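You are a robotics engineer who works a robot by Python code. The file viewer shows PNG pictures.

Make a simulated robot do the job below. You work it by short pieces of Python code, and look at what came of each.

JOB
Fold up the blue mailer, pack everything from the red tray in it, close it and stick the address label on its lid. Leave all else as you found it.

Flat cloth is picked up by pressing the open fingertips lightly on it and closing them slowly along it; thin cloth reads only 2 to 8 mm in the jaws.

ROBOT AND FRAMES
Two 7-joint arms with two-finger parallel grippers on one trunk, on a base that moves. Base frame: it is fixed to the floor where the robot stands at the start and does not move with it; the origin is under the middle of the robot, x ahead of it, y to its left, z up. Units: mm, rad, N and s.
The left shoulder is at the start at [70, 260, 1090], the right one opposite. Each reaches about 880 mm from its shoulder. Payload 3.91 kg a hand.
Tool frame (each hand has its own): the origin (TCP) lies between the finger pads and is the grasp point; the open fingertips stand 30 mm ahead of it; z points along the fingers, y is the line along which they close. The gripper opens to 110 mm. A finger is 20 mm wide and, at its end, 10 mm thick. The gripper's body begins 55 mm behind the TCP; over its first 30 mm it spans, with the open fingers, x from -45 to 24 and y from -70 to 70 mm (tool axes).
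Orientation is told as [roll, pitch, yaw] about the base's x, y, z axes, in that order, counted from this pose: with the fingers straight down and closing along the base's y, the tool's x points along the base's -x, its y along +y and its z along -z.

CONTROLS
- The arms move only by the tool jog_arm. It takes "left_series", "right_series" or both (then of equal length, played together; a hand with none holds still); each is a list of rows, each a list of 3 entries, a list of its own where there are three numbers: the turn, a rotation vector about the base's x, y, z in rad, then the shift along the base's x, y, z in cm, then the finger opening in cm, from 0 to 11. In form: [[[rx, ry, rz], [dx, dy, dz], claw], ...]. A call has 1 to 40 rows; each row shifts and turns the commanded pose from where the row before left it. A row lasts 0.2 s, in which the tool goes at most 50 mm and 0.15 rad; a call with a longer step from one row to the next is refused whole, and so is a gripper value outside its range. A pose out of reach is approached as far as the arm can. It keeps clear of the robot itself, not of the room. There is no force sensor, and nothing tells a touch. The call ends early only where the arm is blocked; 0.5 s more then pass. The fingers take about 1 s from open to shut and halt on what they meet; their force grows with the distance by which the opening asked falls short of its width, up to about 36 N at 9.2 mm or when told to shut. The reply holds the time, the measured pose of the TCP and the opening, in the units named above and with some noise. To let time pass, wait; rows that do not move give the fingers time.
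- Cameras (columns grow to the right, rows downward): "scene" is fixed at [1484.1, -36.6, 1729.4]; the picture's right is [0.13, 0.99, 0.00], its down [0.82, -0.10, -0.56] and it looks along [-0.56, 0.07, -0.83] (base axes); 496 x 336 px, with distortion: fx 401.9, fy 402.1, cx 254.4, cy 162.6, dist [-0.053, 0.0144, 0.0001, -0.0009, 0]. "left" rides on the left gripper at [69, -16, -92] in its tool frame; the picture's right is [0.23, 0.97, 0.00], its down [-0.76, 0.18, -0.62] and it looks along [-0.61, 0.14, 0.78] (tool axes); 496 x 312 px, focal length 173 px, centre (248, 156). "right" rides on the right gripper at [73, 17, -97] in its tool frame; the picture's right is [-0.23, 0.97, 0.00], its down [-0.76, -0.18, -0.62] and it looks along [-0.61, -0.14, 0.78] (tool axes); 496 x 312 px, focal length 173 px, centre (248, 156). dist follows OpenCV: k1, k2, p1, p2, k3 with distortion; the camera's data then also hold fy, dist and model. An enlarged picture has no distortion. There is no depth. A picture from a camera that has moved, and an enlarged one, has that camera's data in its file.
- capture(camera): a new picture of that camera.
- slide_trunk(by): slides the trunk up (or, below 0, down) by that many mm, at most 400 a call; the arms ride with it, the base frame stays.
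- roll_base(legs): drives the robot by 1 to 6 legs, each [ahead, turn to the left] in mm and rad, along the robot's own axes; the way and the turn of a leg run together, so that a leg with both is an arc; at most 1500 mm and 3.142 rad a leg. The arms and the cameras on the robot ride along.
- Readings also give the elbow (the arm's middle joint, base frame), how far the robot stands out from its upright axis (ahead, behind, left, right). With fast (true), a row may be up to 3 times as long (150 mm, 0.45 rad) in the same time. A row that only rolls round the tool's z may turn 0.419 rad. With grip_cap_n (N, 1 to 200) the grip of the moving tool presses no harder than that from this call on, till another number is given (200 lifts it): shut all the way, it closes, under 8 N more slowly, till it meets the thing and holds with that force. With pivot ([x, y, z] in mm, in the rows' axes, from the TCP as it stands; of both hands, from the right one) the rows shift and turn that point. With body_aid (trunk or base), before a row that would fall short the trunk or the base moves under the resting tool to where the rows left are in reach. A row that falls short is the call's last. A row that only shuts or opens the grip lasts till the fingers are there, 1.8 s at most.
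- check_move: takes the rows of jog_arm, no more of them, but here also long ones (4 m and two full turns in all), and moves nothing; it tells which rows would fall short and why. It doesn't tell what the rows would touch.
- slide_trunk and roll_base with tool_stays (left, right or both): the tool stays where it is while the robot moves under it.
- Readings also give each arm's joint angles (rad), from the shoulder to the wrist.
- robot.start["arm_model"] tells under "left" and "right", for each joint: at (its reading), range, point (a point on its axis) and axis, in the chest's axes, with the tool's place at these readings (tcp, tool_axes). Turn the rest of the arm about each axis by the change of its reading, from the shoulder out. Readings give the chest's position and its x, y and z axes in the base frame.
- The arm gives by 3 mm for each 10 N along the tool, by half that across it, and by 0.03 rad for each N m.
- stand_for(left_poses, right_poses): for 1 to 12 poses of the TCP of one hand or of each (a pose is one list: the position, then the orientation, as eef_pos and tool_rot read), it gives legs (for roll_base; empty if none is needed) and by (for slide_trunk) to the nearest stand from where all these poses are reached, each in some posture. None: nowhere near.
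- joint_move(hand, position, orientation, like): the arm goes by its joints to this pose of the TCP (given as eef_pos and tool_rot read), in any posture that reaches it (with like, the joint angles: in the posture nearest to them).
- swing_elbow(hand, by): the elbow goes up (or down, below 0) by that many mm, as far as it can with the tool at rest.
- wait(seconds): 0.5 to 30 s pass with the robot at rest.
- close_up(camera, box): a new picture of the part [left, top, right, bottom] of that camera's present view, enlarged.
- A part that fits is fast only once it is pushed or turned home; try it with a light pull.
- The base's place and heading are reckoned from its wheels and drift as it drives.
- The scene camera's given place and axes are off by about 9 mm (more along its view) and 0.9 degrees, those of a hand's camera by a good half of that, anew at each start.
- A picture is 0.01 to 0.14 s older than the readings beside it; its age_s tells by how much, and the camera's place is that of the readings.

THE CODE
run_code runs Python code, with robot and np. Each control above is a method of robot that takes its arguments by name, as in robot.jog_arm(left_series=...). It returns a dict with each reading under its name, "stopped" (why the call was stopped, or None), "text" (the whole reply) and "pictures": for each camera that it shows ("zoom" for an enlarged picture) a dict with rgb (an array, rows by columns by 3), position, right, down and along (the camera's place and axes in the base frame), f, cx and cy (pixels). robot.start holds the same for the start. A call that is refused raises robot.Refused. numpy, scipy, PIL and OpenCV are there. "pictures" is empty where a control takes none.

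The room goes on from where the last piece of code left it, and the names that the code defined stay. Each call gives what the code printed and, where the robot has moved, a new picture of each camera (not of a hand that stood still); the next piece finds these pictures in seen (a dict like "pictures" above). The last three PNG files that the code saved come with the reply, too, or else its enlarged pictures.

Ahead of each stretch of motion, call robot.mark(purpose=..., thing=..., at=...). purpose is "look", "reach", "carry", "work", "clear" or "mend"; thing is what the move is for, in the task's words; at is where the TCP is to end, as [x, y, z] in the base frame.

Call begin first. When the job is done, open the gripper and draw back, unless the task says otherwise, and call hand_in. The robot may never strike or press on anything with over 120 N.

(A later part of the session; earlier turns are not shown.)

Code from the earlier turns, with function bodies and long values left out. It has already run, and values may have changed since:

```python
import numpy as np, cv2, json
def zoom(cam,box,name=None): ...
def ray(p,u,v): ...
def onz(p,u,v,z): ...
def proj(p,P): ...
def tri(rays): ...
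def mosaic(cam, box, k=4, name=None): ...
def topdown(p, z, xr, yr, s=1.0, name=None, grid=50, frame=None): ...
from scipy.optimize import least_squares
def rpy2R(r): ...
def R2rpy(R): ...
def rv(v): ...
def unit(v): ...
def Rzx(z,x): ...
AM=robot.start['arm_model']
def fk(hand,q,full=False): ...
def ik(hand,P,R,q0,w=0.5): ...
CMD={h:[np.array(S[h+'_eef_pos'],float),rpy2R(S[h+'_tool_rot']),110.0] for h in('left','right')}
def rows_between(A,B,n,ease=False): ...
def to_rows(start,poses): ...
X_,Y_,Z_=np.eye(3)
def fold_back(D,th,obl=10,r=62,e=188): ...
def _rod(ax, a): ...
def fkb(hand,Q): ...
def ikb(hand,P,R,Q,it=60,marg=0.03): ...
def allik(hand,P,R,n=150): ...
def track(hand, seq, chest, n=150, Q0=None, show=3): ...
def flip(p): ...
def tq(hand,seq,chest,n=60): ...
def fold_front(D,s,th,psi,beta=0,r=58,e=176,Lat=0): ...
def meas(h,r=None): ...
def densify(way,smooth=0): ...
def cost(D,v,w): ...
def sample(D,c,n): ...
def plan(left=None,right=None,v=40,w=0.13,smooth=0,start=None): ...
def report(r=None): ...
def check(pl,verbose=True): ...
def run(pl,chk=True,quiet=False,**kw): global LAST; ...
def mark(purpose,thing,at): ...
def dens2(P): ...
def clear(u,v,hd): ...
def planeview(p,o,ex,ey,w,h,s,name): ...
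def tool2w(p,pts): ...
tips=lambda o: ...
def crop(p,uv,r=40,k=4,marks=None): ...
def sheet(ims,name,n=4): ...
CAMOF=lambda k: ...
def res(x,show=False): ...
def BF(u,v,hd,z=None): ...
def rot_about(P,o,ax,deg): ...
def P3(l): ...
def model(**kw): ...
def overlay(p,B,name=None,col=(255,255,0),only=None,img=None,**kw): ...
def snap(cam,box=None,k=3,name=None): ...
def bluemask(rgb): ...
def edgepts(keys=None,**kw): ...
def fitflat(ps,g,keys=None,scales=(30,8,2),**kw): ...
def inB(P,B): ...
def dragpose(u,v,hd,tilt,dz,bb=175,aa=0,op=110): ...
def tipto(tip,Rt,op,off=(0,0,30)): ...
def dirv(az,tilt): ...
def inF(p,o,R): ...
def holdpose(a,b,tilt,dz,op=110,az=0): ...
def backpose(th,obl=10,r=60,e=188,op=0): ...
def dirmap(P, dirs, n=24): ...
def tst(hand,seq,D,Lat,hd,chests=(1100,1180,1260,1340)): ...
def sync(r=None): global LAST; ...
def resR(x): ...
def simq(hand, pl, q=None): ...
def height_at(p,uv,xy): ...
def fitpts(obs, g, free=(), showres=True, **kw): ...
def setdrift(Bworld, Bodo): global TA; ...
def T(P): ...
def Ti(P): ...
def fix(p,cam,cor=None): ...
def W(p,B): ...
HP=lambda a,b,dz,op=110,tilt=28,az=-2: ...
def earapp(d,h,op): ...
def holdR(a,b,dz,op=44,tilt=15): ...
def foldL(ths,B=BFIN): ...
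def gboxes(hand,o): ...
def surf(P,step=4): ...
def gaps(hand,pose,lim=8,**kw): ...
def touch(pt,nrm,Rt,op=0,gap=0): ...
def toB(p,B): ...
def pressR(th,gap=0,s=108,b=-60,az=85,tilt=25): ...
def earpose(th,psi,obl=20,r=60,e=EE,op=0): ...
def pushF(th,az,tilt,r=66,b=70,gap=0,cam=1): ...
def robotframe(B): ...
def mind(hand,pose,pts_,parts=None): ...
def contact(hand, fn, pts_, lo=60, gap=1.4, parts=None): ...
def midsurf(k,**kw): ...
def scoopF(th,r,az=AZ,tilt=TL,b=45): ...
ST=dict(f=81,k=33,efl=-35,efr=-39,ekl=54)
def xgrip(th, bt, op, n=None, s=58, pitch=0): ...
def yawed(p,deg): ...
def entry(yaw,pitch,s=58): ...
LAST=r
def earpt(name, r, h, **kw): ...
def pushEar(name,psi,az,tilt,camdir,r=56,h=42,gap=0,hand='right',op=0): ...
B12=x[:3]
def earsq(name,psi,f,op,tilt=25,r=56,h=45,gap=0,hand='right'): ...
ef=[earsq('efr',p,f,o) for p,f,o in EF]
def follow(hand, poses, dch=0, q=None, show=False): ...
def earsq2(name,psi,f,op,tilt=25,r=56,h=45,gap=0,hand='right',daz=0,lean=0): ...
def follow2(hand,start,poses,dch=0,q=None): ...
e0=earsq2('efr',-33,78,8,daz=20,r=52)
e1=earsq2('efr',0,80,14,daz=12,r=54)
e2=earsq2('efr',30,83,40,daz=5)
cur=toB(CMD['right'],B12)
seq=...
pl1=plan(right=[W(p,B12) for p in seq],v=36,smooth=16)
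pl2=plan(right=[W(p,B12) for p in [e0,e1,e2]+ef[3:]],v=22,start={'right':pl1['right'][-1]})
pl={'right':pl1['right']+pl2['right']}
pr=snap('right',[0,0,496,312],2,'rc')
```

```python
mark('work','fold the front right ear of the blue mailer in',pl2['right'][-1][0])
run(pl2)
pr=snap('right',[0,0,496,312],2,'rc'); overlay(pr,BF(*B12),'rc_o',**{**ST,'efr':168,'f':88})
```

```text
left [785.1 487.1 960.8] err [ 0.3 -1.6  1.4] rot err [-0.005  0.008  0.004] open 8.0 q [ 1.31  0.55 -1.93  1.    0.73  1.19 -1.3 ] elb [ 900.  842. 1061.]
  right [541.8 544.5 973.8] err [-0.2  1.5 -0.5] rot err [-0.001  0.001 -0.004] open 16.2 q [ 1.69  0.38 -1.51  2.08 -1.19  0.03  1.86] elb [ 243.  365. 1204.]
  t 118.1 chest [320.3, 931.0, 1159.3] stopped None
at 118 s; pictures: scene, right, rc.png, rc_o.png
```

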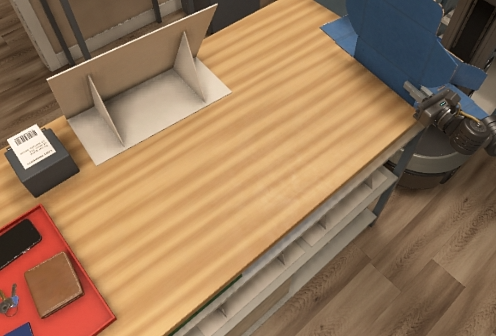

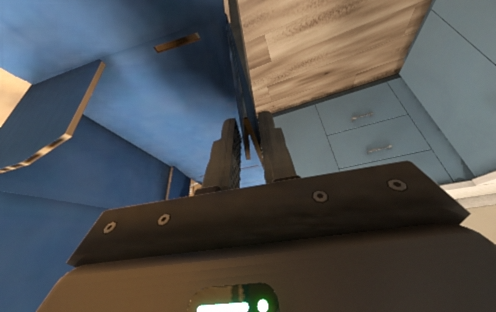

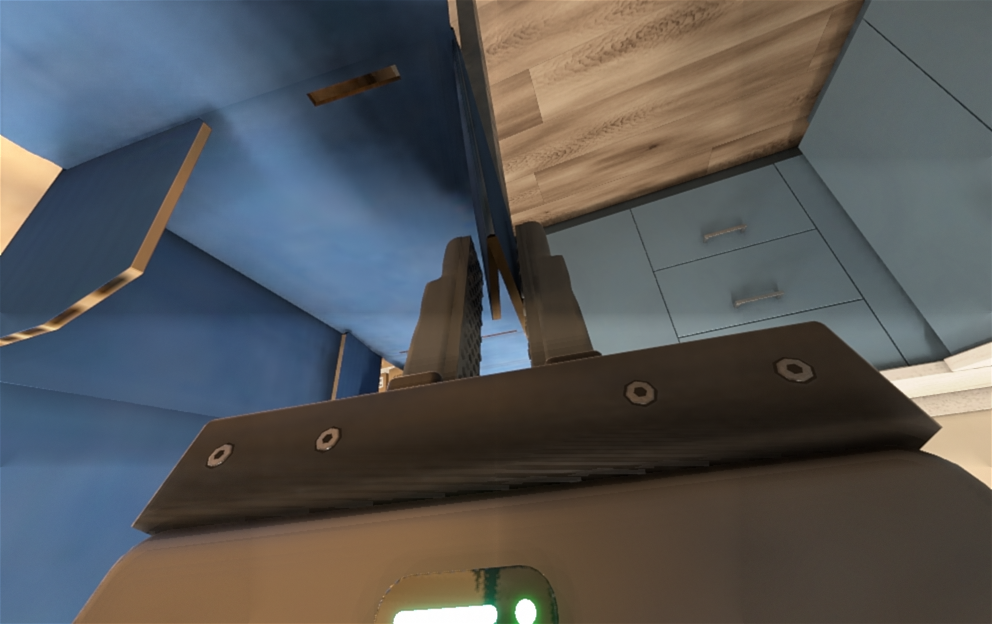

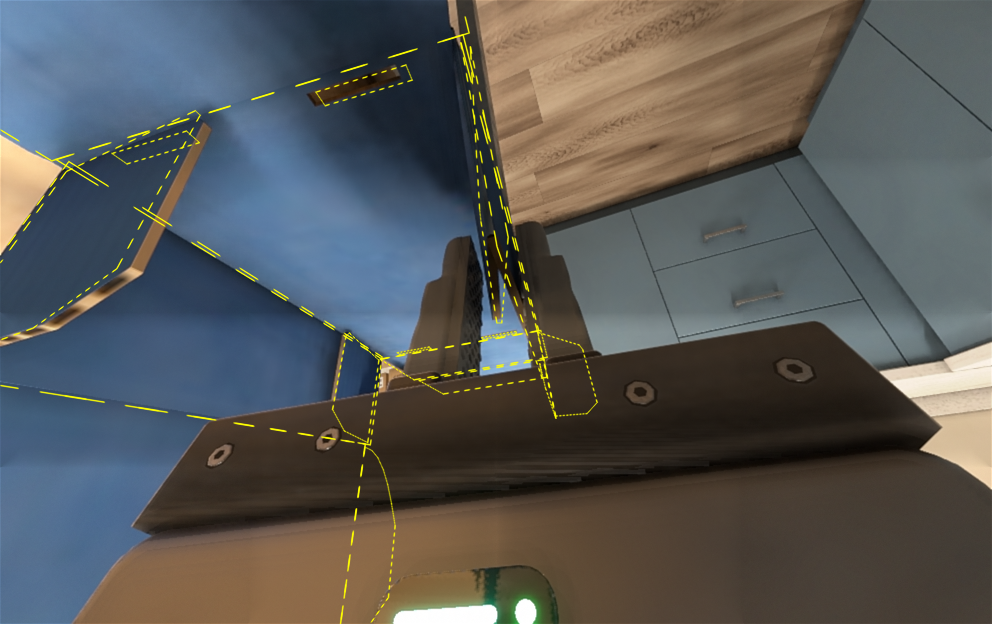

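```python
def Rwall(s,tilt,lean=0):
    # s=-1 right wall, +1 left wall; fingers tilted toward the box by tilt, toward the lid by lean; camera on the lid side
    return rv(-Y_*np.radians(lean))@Rzx(dirv(-90*s,tilt),X_)
def wallpt(s,sig,i,r,a):
    n_='r' if s<0 else 'l';kw={**ST,'s'+n_:sig,'i'+n_:i};P=model(**kw)['i'+n_];o=(P[0]+P[3])/2;e=unit((P[1]+P[2])/2-o)
    ph=np.radians(sig+i);n=np.array([0,s*np.sin(ph),-np.cos(ph)])
    return o+e*r+X_*a,n,kw,P
def wallpose(hand,s,sig,i,r,a,tilt,op,lean=0,gap=0):
    pt,n,kw,P=wallpt(s,sig,i,r,a);Rt=Rwall(s,tilt,lean);inner=1 if Rt[:,1]@Y_*(-s)>0 else -1
    Pm=P.copy()
    return contact(hand,lambda d:tipto(pt+n*d,Rt,op,(0,inner*(op/2+5),30)),surf(Pm,3),lo=30,gap=1.4+gap,parts=('tip'+'-+'[inner>0],'fin'+'-+'[inner>0]))
ST['efr']=88;ST['ekr']=88;ST['f']=84
WS=[(8,3,58,-42,55,0,0),(20,8,58,-42,55,0,0),(35,16,56,-40,55,0,0),(50,25,54,-36,55,0,2),(65,35,52,-30,52,0,4),(78,46,52,-22,40,6,7),(88,58,52,-14,20,30,10),(90,76,51,-8,4,58,12),(90,95,50,-4,0,64,12),(90,115,52,-2,0,58,12),(90,135,58,0,0,46,12),(90,152,66,0,0,35,12),(90,166,71,0,0,24,12)]
ws=[]
for sig,i,r,a,tl,op,ln in WS:
    p=wallpose('right',-1,sig,i,r,a,tl,op,ln);ws.append(p)
    print(sig,i,'tip',(p[0]+p[1][:,2]*30).round(0),'outer pad b',(p[0]+p[1]@np.array([0,op/2,30]))[1].round(0),gaps('right',p,6,**{**ST,'sr':sig,'ir':i}))
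P0=tipto((-42,-317,-8),Rwall(-1,55),0);P1=tipto((-42,-284,-28),Rwall(-1,55),0)
print(gaps('right',P0,15,**ST),'|',gaps('right',P1,15,**ST))
back=[ef[7],ef[6],ef[5],ef[4],[ef[4][0]+np.array([3,-22,2]),ef[4][1],70]]
look=tipto((-42,-326,22),Rwall(-1,55),0)
mid=rows_between(back[-1],look,2)[0];mid[0]=mid[0]+Z_*10
for p in densify([back[-1],mid,look],16)[::16]: print((p[0]+p[1][:,2]*30).round(0),gaps('right',p,15,**ST))
print(follow2('right',CMD['right'],[W(p,B12) for p in back+[mid,look,P0,P1]+ws]))
```

```text
8 3 tip [ -42. -278.   -1.] outer pad b -278.0 fin-/ir 1
20 8 tip [ -42. -269.   43.] outer pad b -269.0 tip-/ir 5, fin-/ir 1
35 16 tip [ -40. -240.   87.] outer pad b -240.0 tip-/ir 1, fin-/ir 5
50 25 tip [ -36. -203.  115.] outer pad b -203.0 tip-/ir 1
65 35 tip [ -30. -158.  128.] outer pad b -158.0 tip+/ir 6, tip-/ir 2
78 46 tip [ -21. -120.  126.] outer pad b -122.0 tip+/ir 6, tip-/ir 1
88 58 tip [ -13. -103.  112.] outer pad b -117.0 tip-/ir 2
90 76 tip [  -8. -107.  100.] outer pad b -136.0 tip-/ir 2
90 95 tip [  -4. -108.   84.] outer pad b -140.0 tip-/ir 1
90 115 tip [  -2. -106.   67.] outer pad b -135.0 tip-/ir 2
90 135 tip [   0. -104.   46.] outer pad b -127.0 tip+/efr 3, fin+/efr 3, tip+/ekr 3, tip+/sr 3, fin+/sr 3, tip-/ir 1
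90 152 tip [   0. -107.   28.] outer pad b -125.0 tip+/efr 0, fin+/efr 0, tip+/ekr 0, fin+/ekr 4, tip+/sr 1, fin+/sr 1, fin+/ir 4, tip-/ir 1
90 166 tip [   0. -115.   16.] outer pad b -127.0 tip+/efr 3, fin+/efr 3, tip+/ekr 3, fin+/ekr 4, tip+/sr 3, fin+/sr 3, car+/sr 3, car+/ir 5, tip-/ir 1
tip-/ir 15 | tip-/ir 6, fin-/ir 2
[ -71. -155.   49.] 
[ -67. -172.   48.] 
[ -64. -188.   47.] 
[ -60. -205.   46.] 
[ -57. -221.   46.] 
[ -54. -238.   45.] 
[ -51. -254.   41.] 
[ -48. -271.   37.] 
[ -46. -288.   32.] 
[ -44. -305.   28.] 
[ -42. -322.   23.] 
(np.float64(0.0), np.float64(0.03), np.int64(5), array([ 1.85,  0.16, -1.79,  1.83, -1.38,  0.01,  0.21]), array([ 317.,  407., 1256.]))
at 118 s; pictures: none, as the robot has not moved
```

```python
pl1=plan(right=[W(p,B12) for p in back],v=30)
pl2=plan(right=[W(p,B12) for p in [mid,look]],v=40,w=0.14,smooth=16,start={'right':pl1['right'][-1]})
pl={'right':pl1['right']+pl2['right']};print(len(pl1['right']),len(pl2['right']))
mark('reach','right side wall of the blue mailer',pl['right'][-1][0])
run(pl)
pr=snap('right',[0,0,496,312],2,'rc'); overlay(pr,BF(*B12),'rc_o',**ST)
```

```text
5 13
  left [785.  487.1 960.8] err [ 0.2 -1.6  1.4] rot err [-0.003  0.009  0.005] open 8.0 q [ 1.3   0.55 -1.93  1.    0.73  1.19 -1.3 ] elb [ 900.  842. 1061.]
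  right [317.6 394.5 944.1] err [-0.2  2.6  2. ] rot err [ 0.001 -0.001  0.001] open 0.3 q [ 1.34  1.3  -1.49  2.01 -0.72  0.52 -0.59] elb [ -87.  427. 1134.]
  t 122.1 chest [320.6, 931.2, 1160.9] stopped None
at 122 s; pictures: scene, right, rc.png, rc_o.png
```

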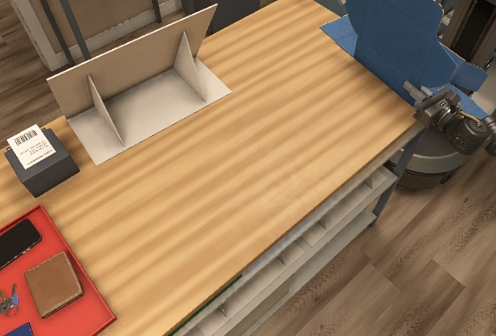

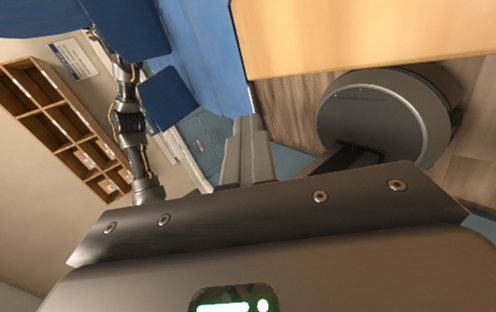

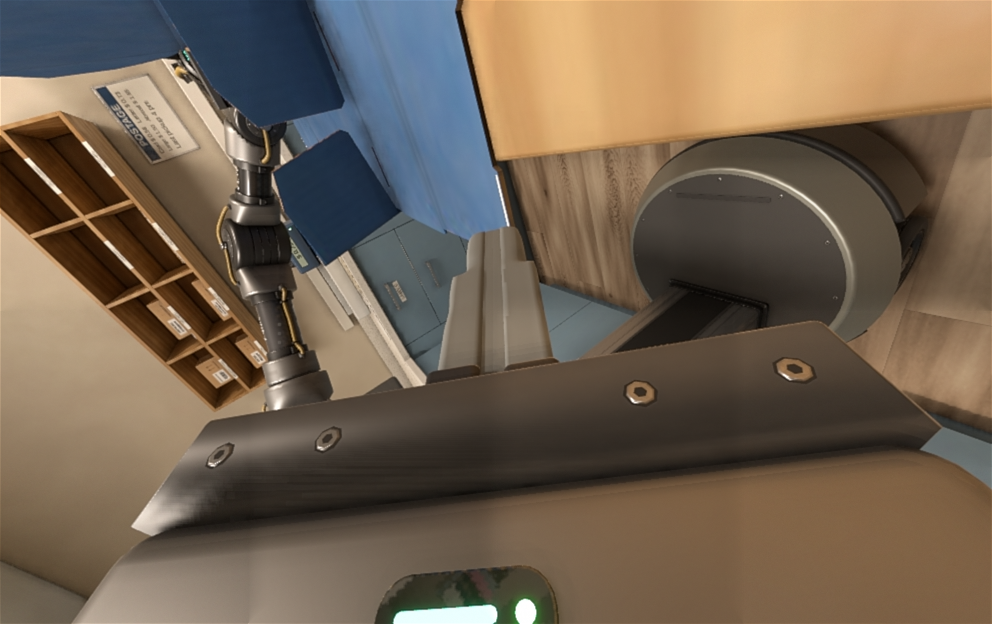

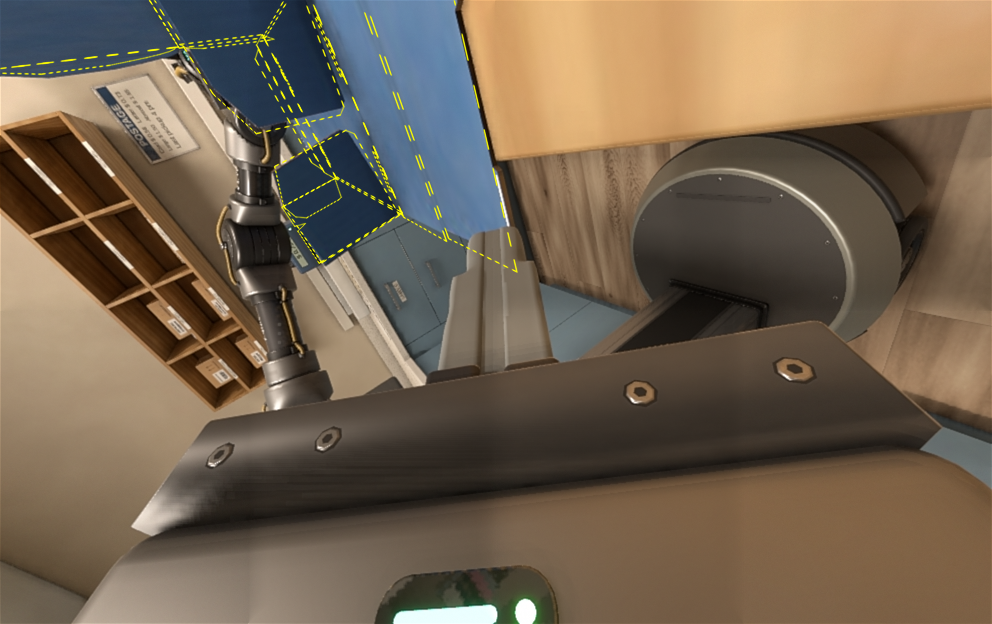

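```python
for uv in [(499,160),(700,137),(950,110)]: print(inB(onz(pr,*uv,899),B12).round(1))
pz=snap('right',[110,0,290,150],5,'rz'); overlay(pz,BF(*B12),'rz_o',**ST)
```

```text
[ -18.  -297.    -3.9]
[  -4.3 -385.7   -3.9]
[   1.3 -423.3   -3.9]
at 122 s; pictures: rz.png, rz_o.png
```

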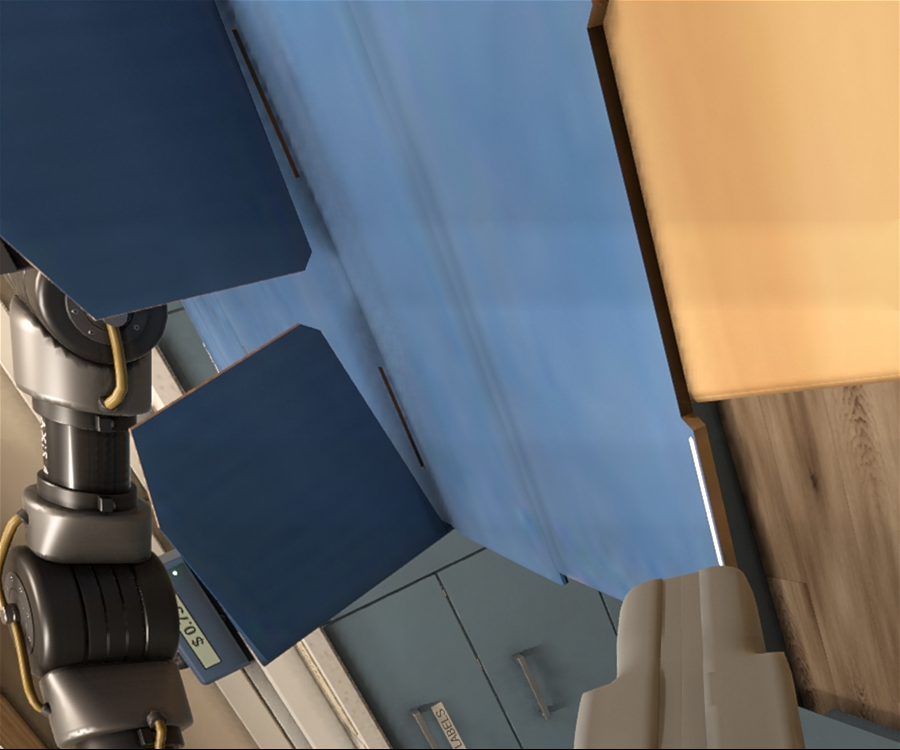

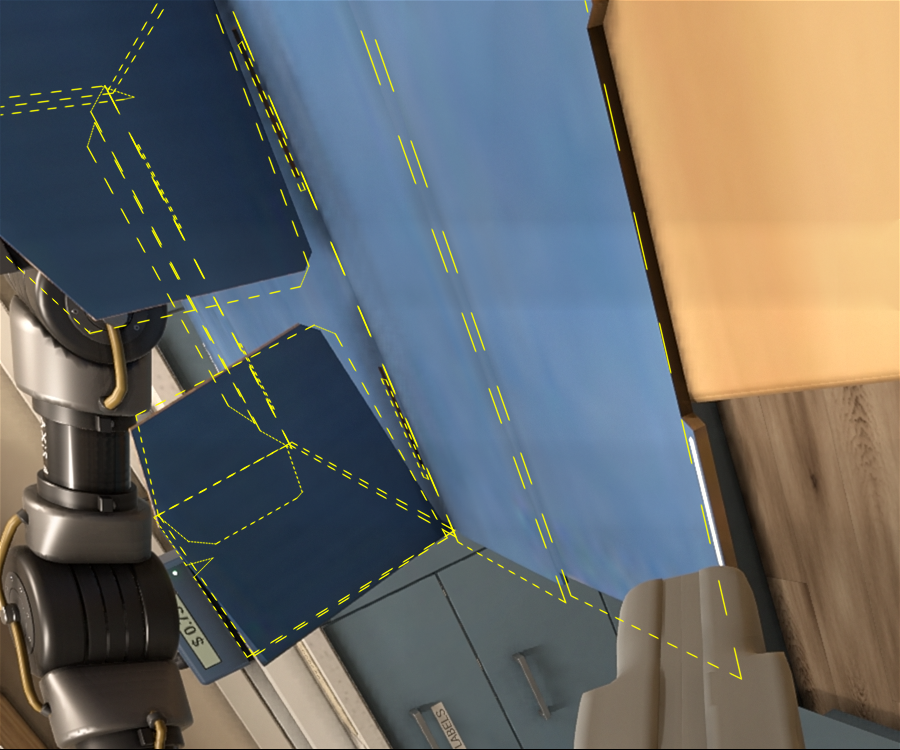

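```python
obs=[(pz,(-83,-125.5),(452,530)),(pz,(-83,-209.5),(563,584)),(pz,(-26.5,-119.5),(381,368)),(pz,(-60,-119.5),(424,467)),(pz,(26.5,-119.5),(297,177)),(pz,(60,-119.5),(236,30)),
(pz,('efr',3),(133,430)),(pz,('efr',5),(263,663)),(pz,('efr',2),(300,325)),(pz,('efr',1),(320,331)),(pz,('ekr',1),(311,252)),(pz,('ekr',2),(306,270)),(pz,('ekr',3),(103,318))]
x=fitpts(obs,B12,free=('f','k','efr','ekr'),**ST)
B13=x[:3]; print(inB(BF(*B13)[0]+BF(*B13)[1]@np.array([0,-122,0]),B12))
overlay(pz,BF(*B13),'rz_o',**{**ST,**dict(zip(('f','k','efr','ekr'),x[3:]))});None
```

```text
fit [817.5  77.5 -97.   79.9  87.   82.2  85.9] {'f': np.float64(79.9), 'k': np.float64(87.0), 'efr': np.float64(82.2), 'ekr': np.float64(85.9)} res [ 4.  4. -1.  1. -2.  0. -1.  2. -1. -1. -5. -2. -7.  2. -2. -1.  0. -1.
  2.  0.  2. -2. -0.  1. -5.  8.]
[   3.49658461 -121.63860254    0.        ]
at 122 s; pictures: rz_o.png
```

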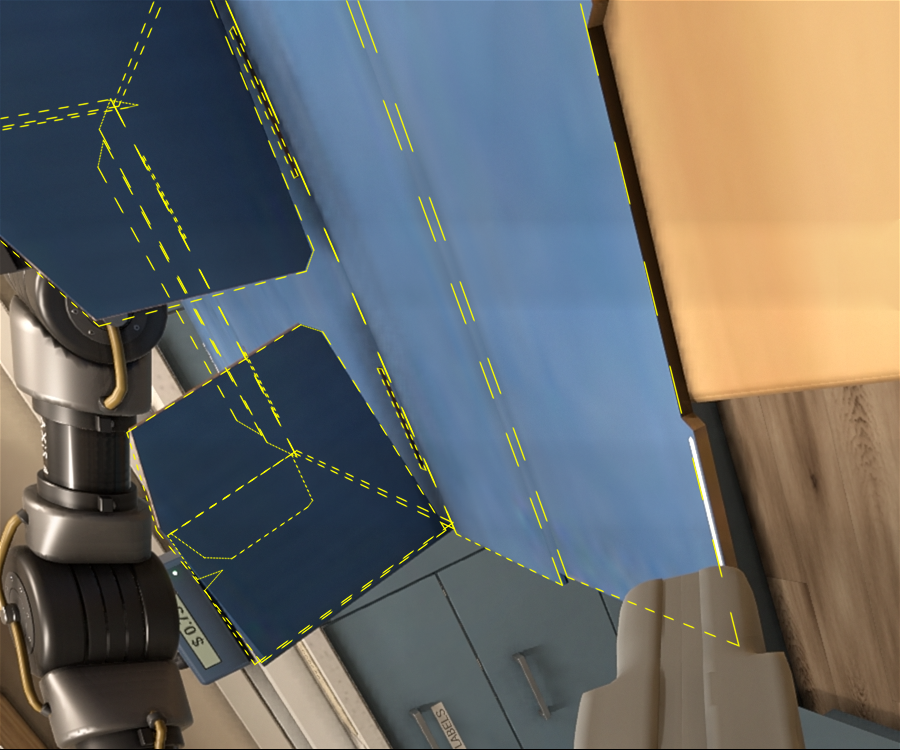

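```python
ST.update(f=80,k=87,efr=82,ekr=86)
WS=[(10,4,58,-50,55,0,0),(20,8,58,-49,55,0,0),(35,16,56,-46,55,0,0),(50,25,54,-40,55,0,2),(65,35,52,-33,52,0,4),(78,46,52,-25,40,6,7),(88,58,52,-17,20,30,10),(90,76,51,-10,4,58,12),(90,95,50,-5,0,64,12),(90,115,52,-2,0,59,12),(90,135,58,0,0,50,12),(90,152,66,0,0,40,12),(90,166,71,0,0,27,12)]
ws=[wallpose('right',-1,*w) for w in WS]
P0=tipto((-50,-317,-8),Rwall(-1,55),0);P1=tipto((-50,-284,-28),Rwall(-1,55),0)
pl1=plan(right=[W(p,B13) for p in [P0,P1]],v=25,smooth=10)
pl2=plan(right=[W(p,B13) for p in ws[:8]],v=26,w=0.12,start={'right':pl1['right'][-1]})
pl={'right':pl1['right']+pl2['right']};print(len(pl1['right']),len(pl2['right']))
mark('work','raise the right side wall of the blue mailer',pl['right'][-1][0])
run(pl)
pr=snap('right',[0,0,496,312],2,'rc'); overlay(pr,BF(*B13),'rc_o',**{**ST,'sr':90,'ir':76,'efr':90,'ekr':90})
```

```text
4 17
  left [785.4 487.4 960.8] err [ 0.6 -1.3  1.4] rot err [-0.006  0.006  0.006] open 8.0 q [ 1.3   0.55 -1.93  1.    0.73  1.19 -1.31] elb [ 897.  839. 1062.]
  right [ 546.8  476.1 1033.8] err [-0.1  2.2  1.8] rot err [ 0.001 -0.004  0.002] open 58.4 q [ 2.09  0.2  -1.83  1.89 -1.23  0.21  0.21] elb [ 287.  426. 1340.]
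  t 126.9 chest [320.7, 931.7, 1160.9] stopped None
at 127 s; pictures: scene, right, rc.png, rc_o.png
```

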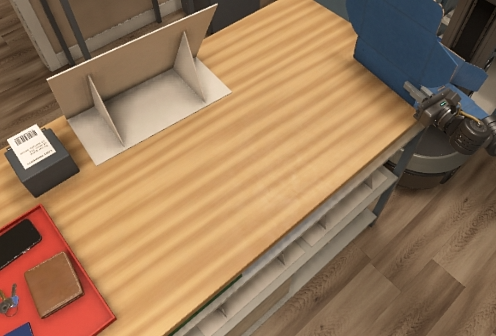

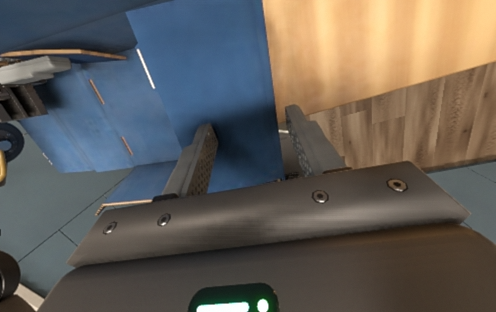

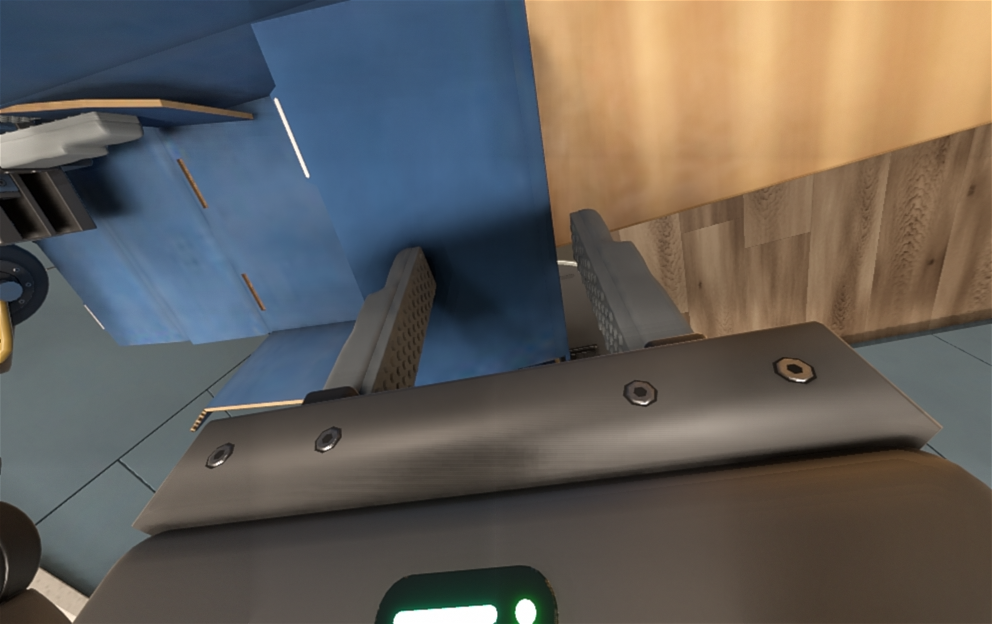

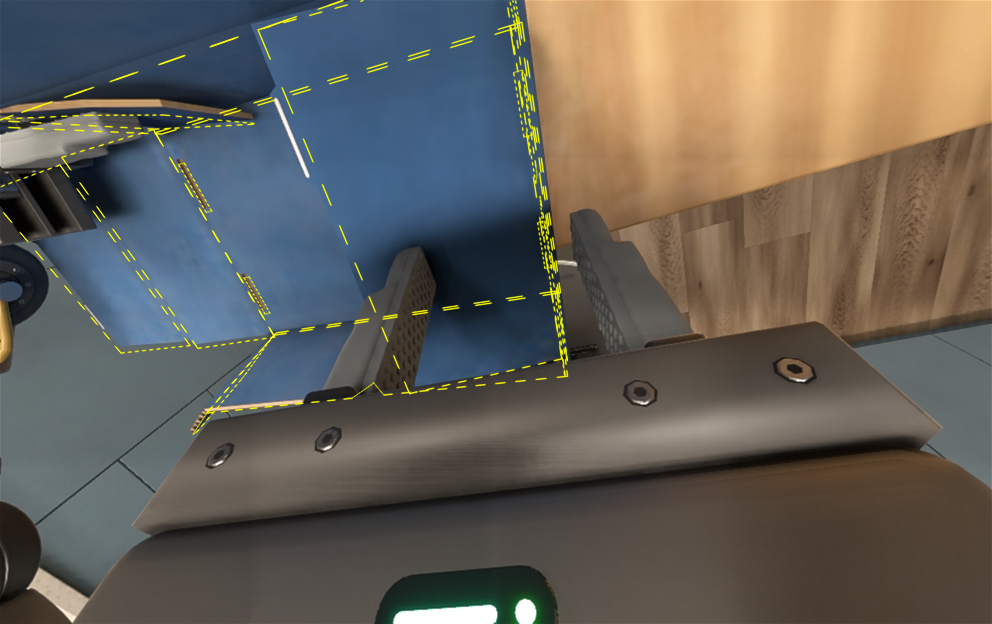

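```python
pl=plan(right=[W(p,B13) for p in ws[8:]],v=18,w=0.12)
print(len(pl['right']))
mark('work','roll the right side wall of the blue mailer over the ears',pl['right'][-1][0])
run(pl)
pr=snap('right',[0,0,496,312],2,'rc'); overlay(pr,BF(*B13),'rc_o',**{**ST,'sr':90,'ir':166,'efr':90,'ekr':90})
```

```text
6
  left [786.  489.7 959.8] err [1.2 1.  0.4] rot err [-0.005  0.004  0.01 ] open 8.0 q [ 1.31  0.55 -1.94  1.    0.73  1.18 -1.31] elb [ 897.  844. 1063.]
  right [545.  466.2 967. ] err [ 0.2  4.2 19.2] rot err [ 0.001 -0.013 -0.005] open 33.1 q [ 2.    0.13 -1.96  1.86 -1.17  0.11  0.22] elb [ 316.  426. 1310.]
  t 128.5 chest [318.4, 934.7, 1159.4] stopped None
at 130 s; pictures: scene, right, rc.png, rc_o.png
```

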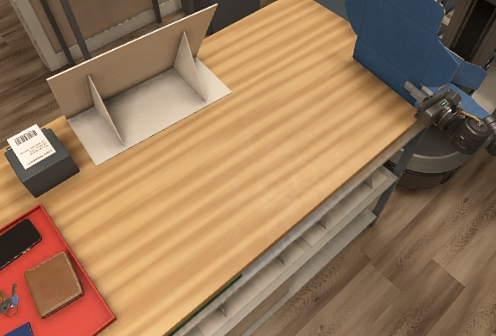

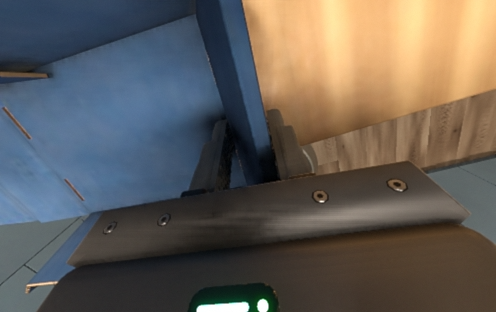

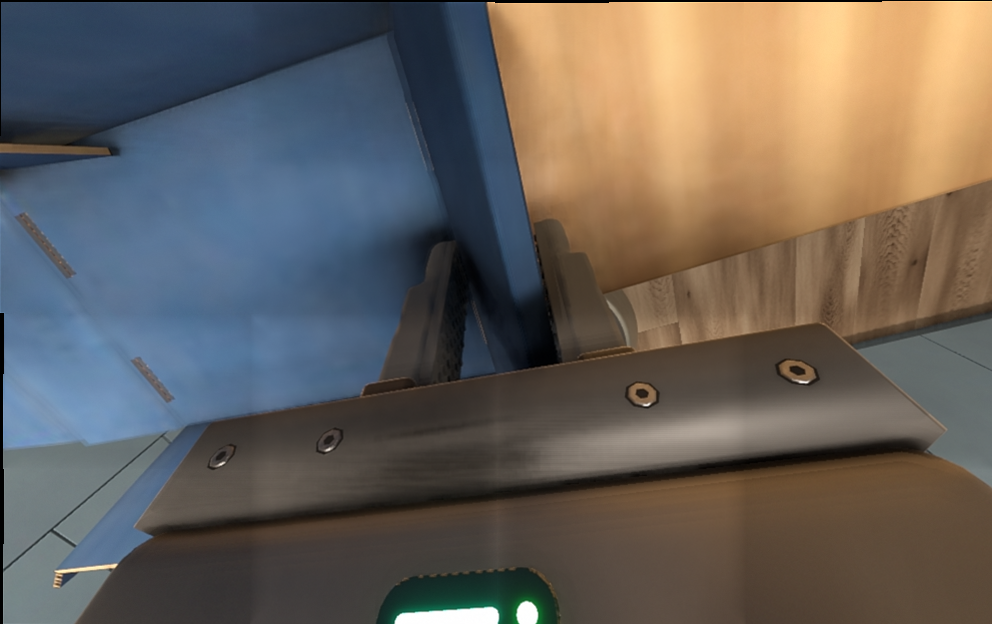

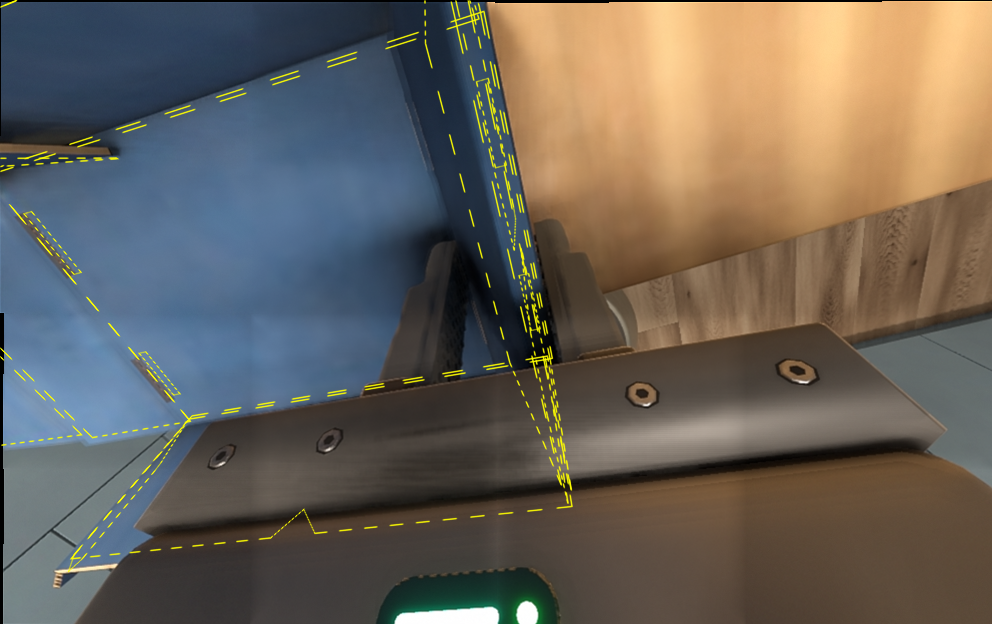

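```python
c=CMD['right'];tgt=[c[0]+np.array([0,0,21.]),c[1],27]
mark('mend','ease the pressure on the right side wall of the blue mailer',tgt[0])
run(plan(right=[tgt],v=11),chk=False)
pr=snap('right',[0,0,496,312],2,'rc'); overlay(pr,BF(*B13),'rc_o',**{**ST,'sr':90,'ir':166,'efr':90,'ekr':90})
print(toB(meas('right'),B13)[0])
```

```text
left [785.3 486.7 959.2] err [ 0.5 -2.  -0.2] rot err [-0.004  0.01   0.008] open 8.0 q [ 1.31  0.55 -1.93  1.    0.73  1.19 -1.3 ] elb [ 899.  842. 1059.]
  right [545.1 464.4 968.4] err [ 0.3  2.4 -0.4] rot err [ 0.005  0.003 -0.005] open 27.8 q [ 2.02  0.13 -1.98  1.86 -1.16  0.13  0.22] elb [ 316.  428. 1312.]
  t 131.2 chest [321.1, 931.2, 1159.2] stopped None
[  -8.26097622 -115.0210979    65.51859121]
at 131 s; pictures: scene, right, left, rc.png, rc_o.png
```

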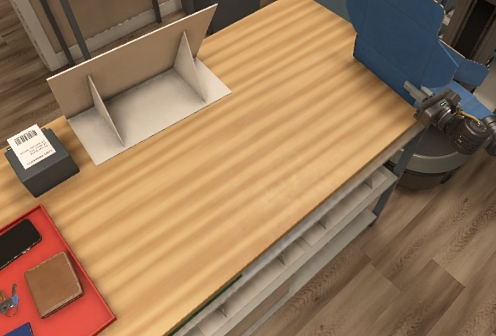

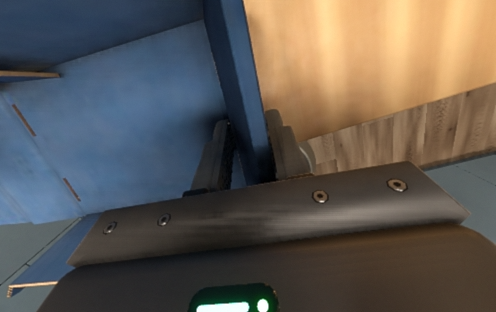

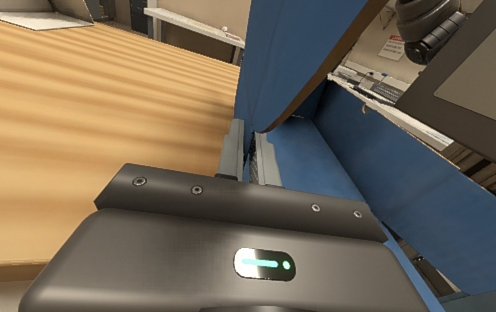

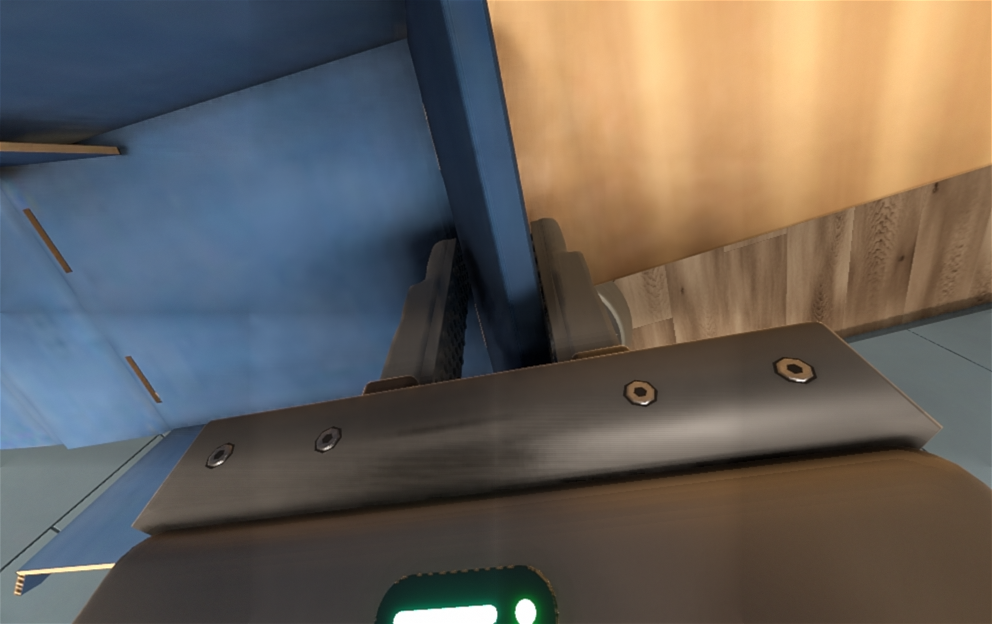

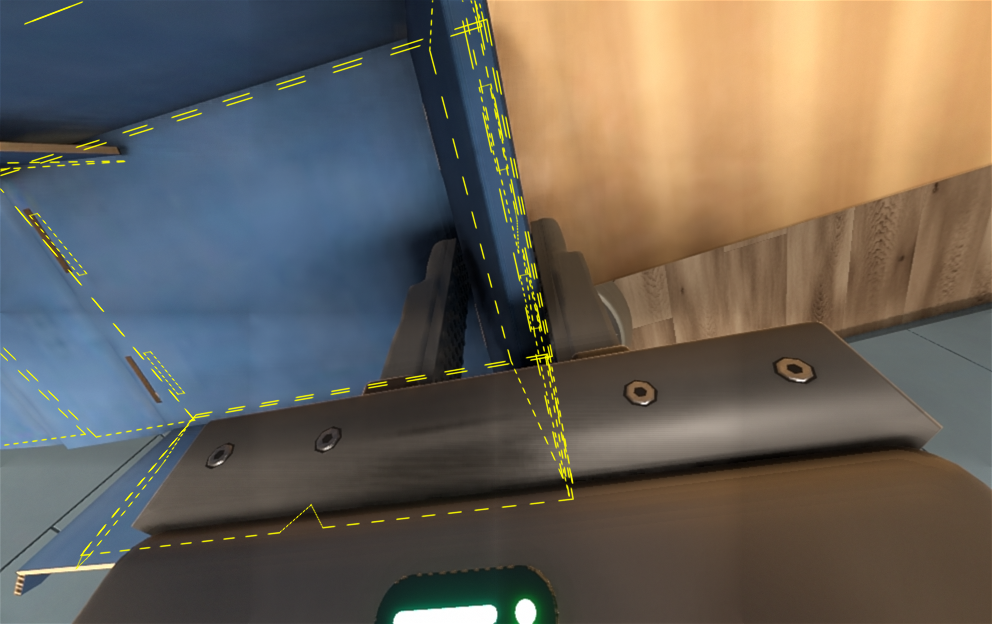

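```python
pz=snap('right',[0,0,300,312],3,'rz'); lz=snap('left',[240,40,496,260],4,'lz'); overlay(lz,BF(*B13),'lz_o',**{**ST,'sr':90,'ir':162,'efr':90,'ekr':90});None
```

```text
at 131 s; pictures: rz.png, lz.png, lz_o.png
```

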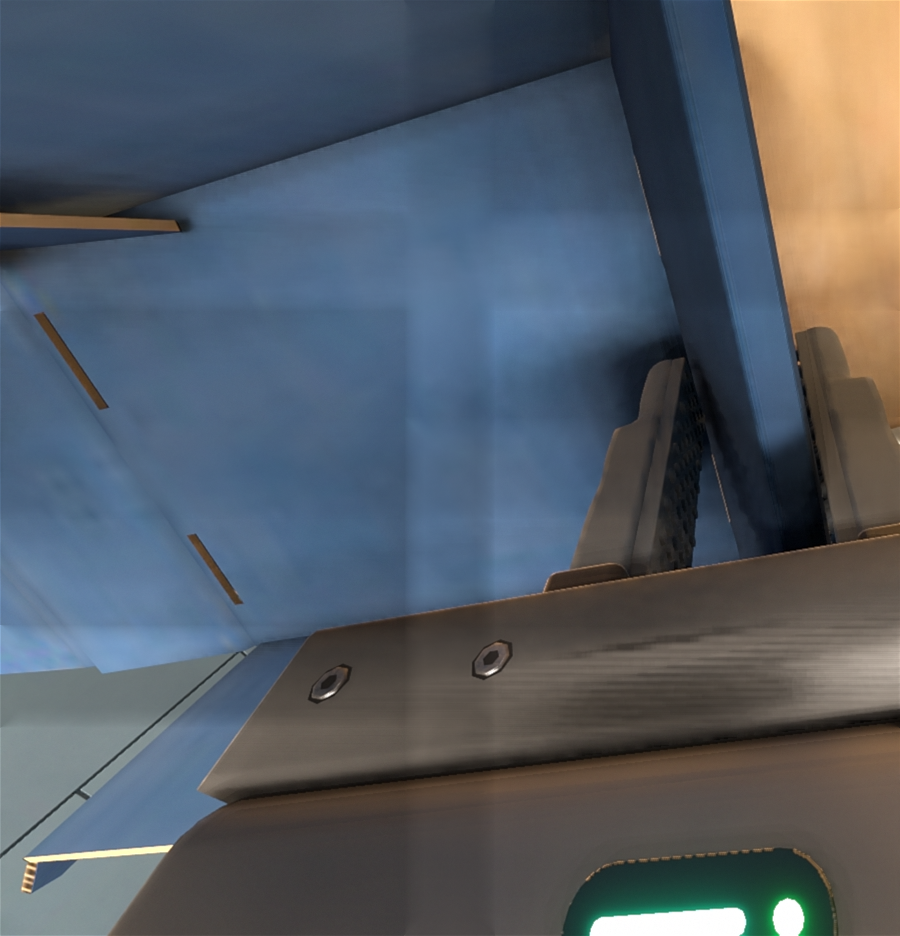

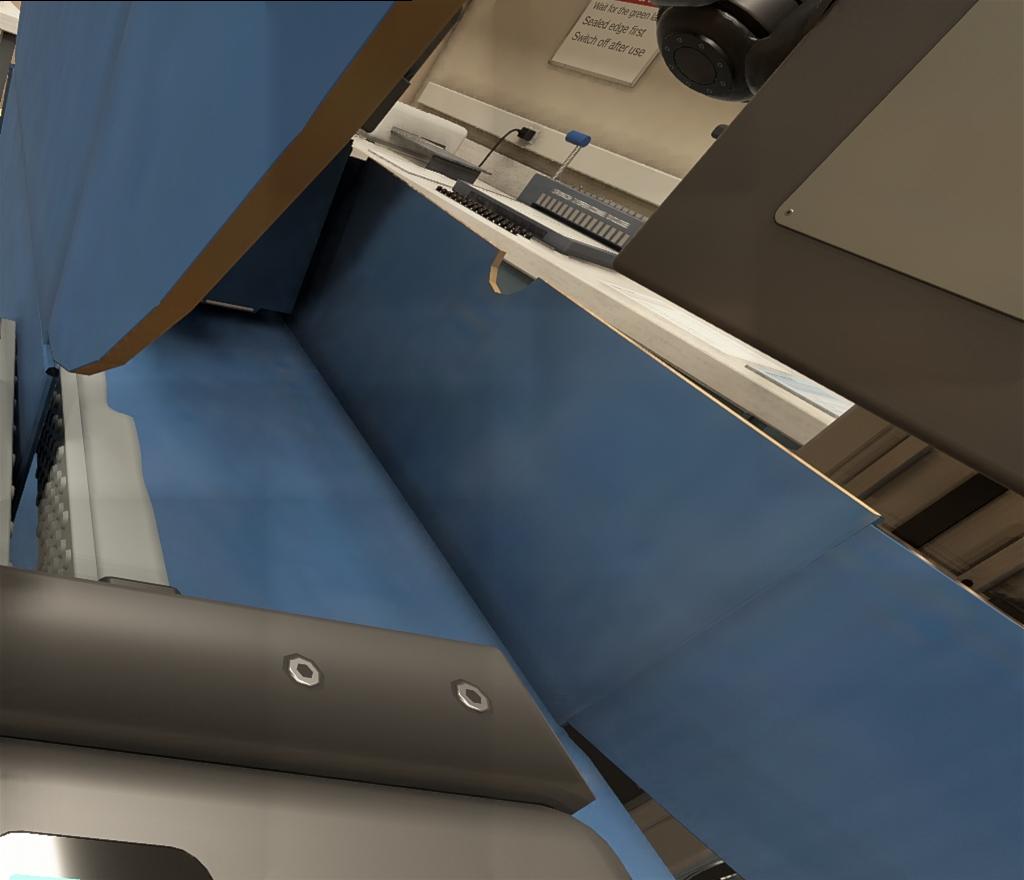

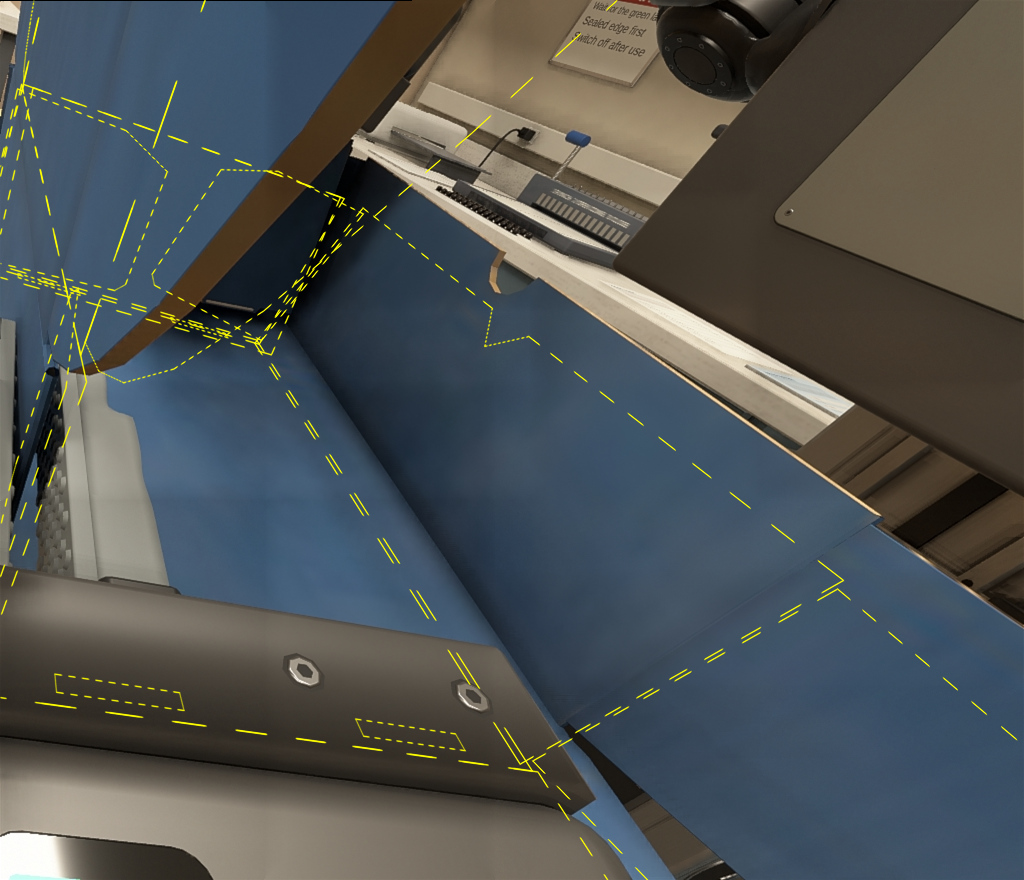

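```python
def BF6(x):
    o,R=BF(*x[:3]); return o+Z_*x[3],R@rv(Y_*np.radians(x[4]))@rv(X_*np.radians(x[5]))
def fit6(obs,g,free=(),prior=None,**kw):
    def f(x):
        o,R=BF6(x); A=dict(kw);A.update(dict(zip(free,x[6:])));M=model(**A)
        r=[proj(p,o+R@(M[P[0]][P[1]] if isinstance(P[0],str) else np.r_[P,0][:3]))-uv for p,P,uv in obs]
        if prior: r.append(prior(x))
        return np.concatenate(r)
    s=least_squares(f,np.r_[np.r_[g,0,0,0][:6],[kw.get(k,0) for k in free]]); print('fit (u,v,hd,dz,pitch(front up),roll(left up))',s.x.round(1),free,'res',s.fun.round(0)); return s.x
obs=[(pz,(26.5,119.5),(104,408)),(pz,(60,119.5),(40,314)),(pz,(-26.5,119.5),(192,535)),(pz,(-60,119.5),(238,603)),(pz,(-81,123),(257,645)),(pz,('front',2),(28,860)),
(lz,(-81,123),(567,724)),(lz,('front',2),(879,517)),(lz,('front',3),(538,280)),(lz,('front',5),(500,252))]
x=fit6(obs,B13,free=('f',),**ST)
kw={**ST,'f':x[6],'sr':90,'ir':160,'efr':90,'ekr':90,'k':86+x[4]}
overlay(lz,BF6(x),'lz_o',**kw);overlay(pz,BF6(x),'rz_o',**kw);None
```

```text
fit (u,v,hd,dz,pitch(front up),roll(left up)) [ 8.162e+02  7.580e+01 -9.740e+01  9.000e+00  5.400e+00 -6.000e-01
  8.180e+01] ('f',) res [ 1.  1. -1.  0.  1.  1.  3.  2.  4.  1. -4.  7. -9.  6.  1. -1. -1.  0.
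 -1.  2.]
at 131 s; pictures: lz_o.png, rz_o.png
```

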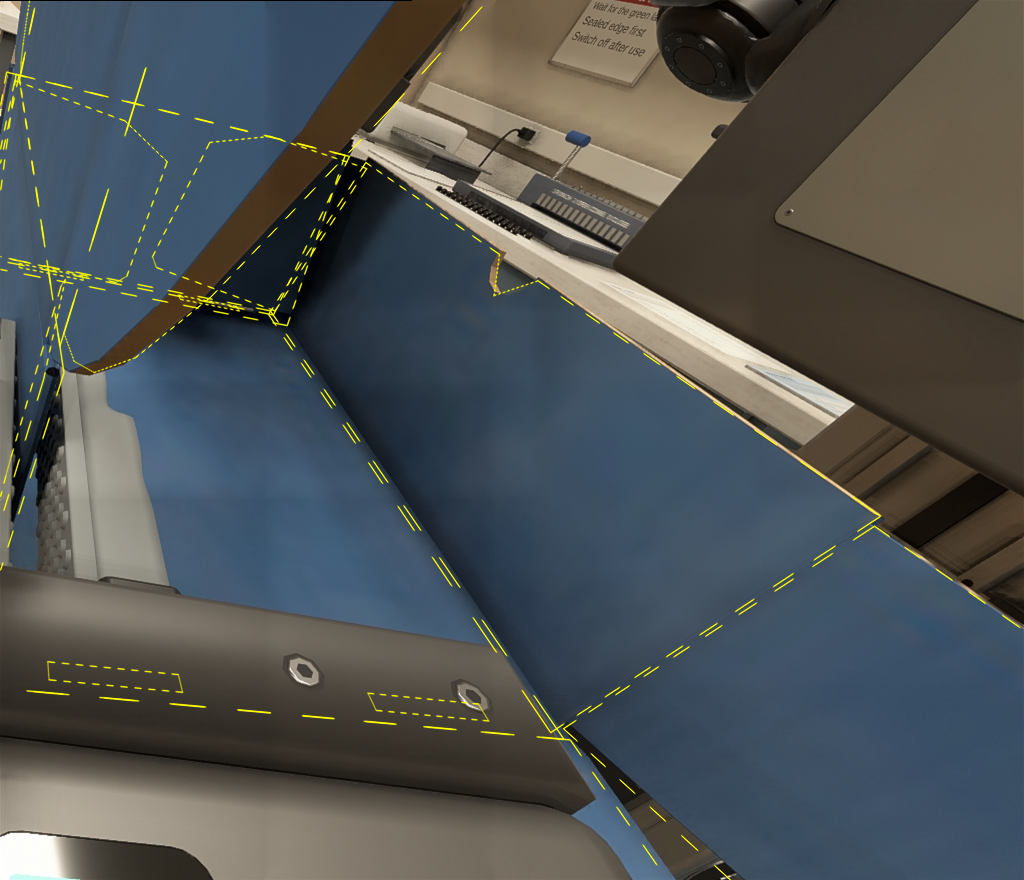

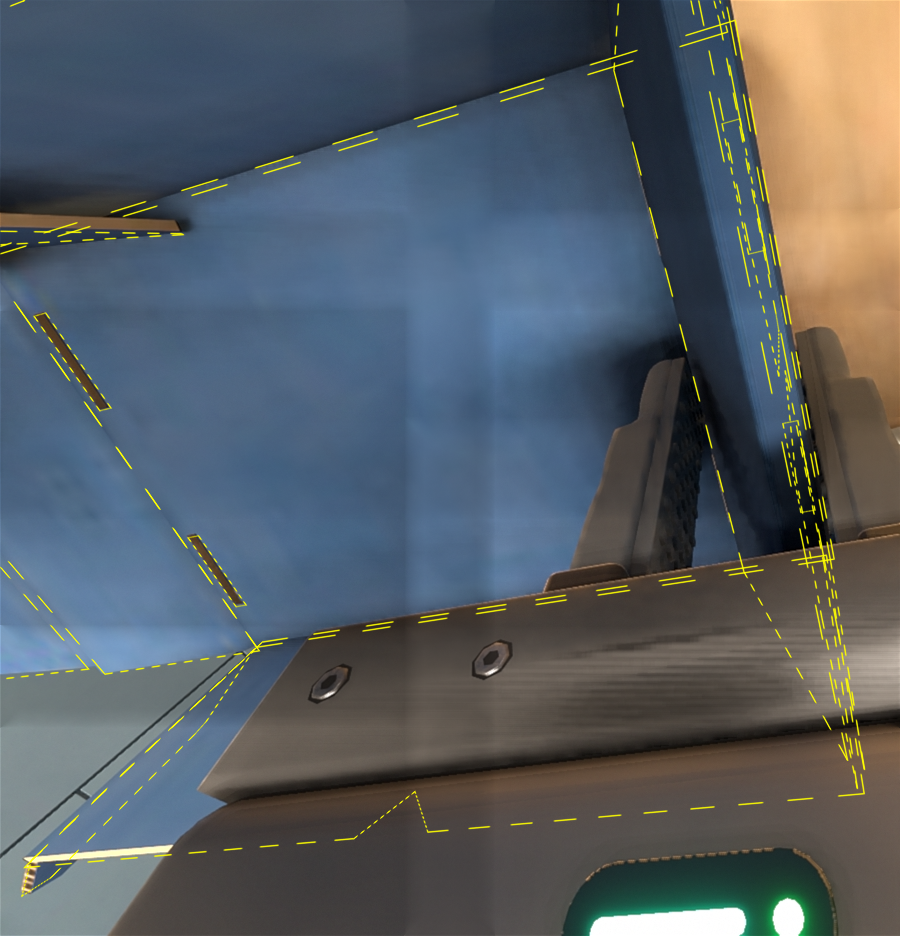

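```python
cb=toB(CMD['right'],B13);print(cb[0])
tg=[np.array([cb[0][0],-122.3,cb[0][2]-7]),cb[1],0]
rows=[[p[0],p[1],0] for p in rows_between(CMD['right'],W(tg,B13),5)]
mark('work','press the inner right wall of the blue mailer out against the ears',rows[-1][0])
run({'right':rows},chk=False,grip_cap_n=12)
pz=snap('right',[100,0,350,220],4,'rz'); lz=snap('left',[260,70,360,170],6,'lz')
```

```text
[  -6.23735072 -116.40490816   65.89748824]
  left [785.2 486.7 958.8] err [ 0.4 -2.  -0.6] rot err [-0.002 -0.002  0.004] open 8.0 q [ 1.31  0.55 -1.94  1.    0.73  1.18 -1.31] elb [ 899.  841. 1064.]
  right [539.5 460.4 962.1] err [-0.2  1.2  0.3] rot err [ 0.     0.    -0.005] open 14.4 q [ 2.01  0.14 -1.99  1.87 -1.16  0.11  0.22] elb [ 313.  423. 1311.]
  t 132.7 chest [320.9, 931.1, 1159.1] stopped None
at 133 s; pictures: scene, right, left, rz.png, lz.png
```

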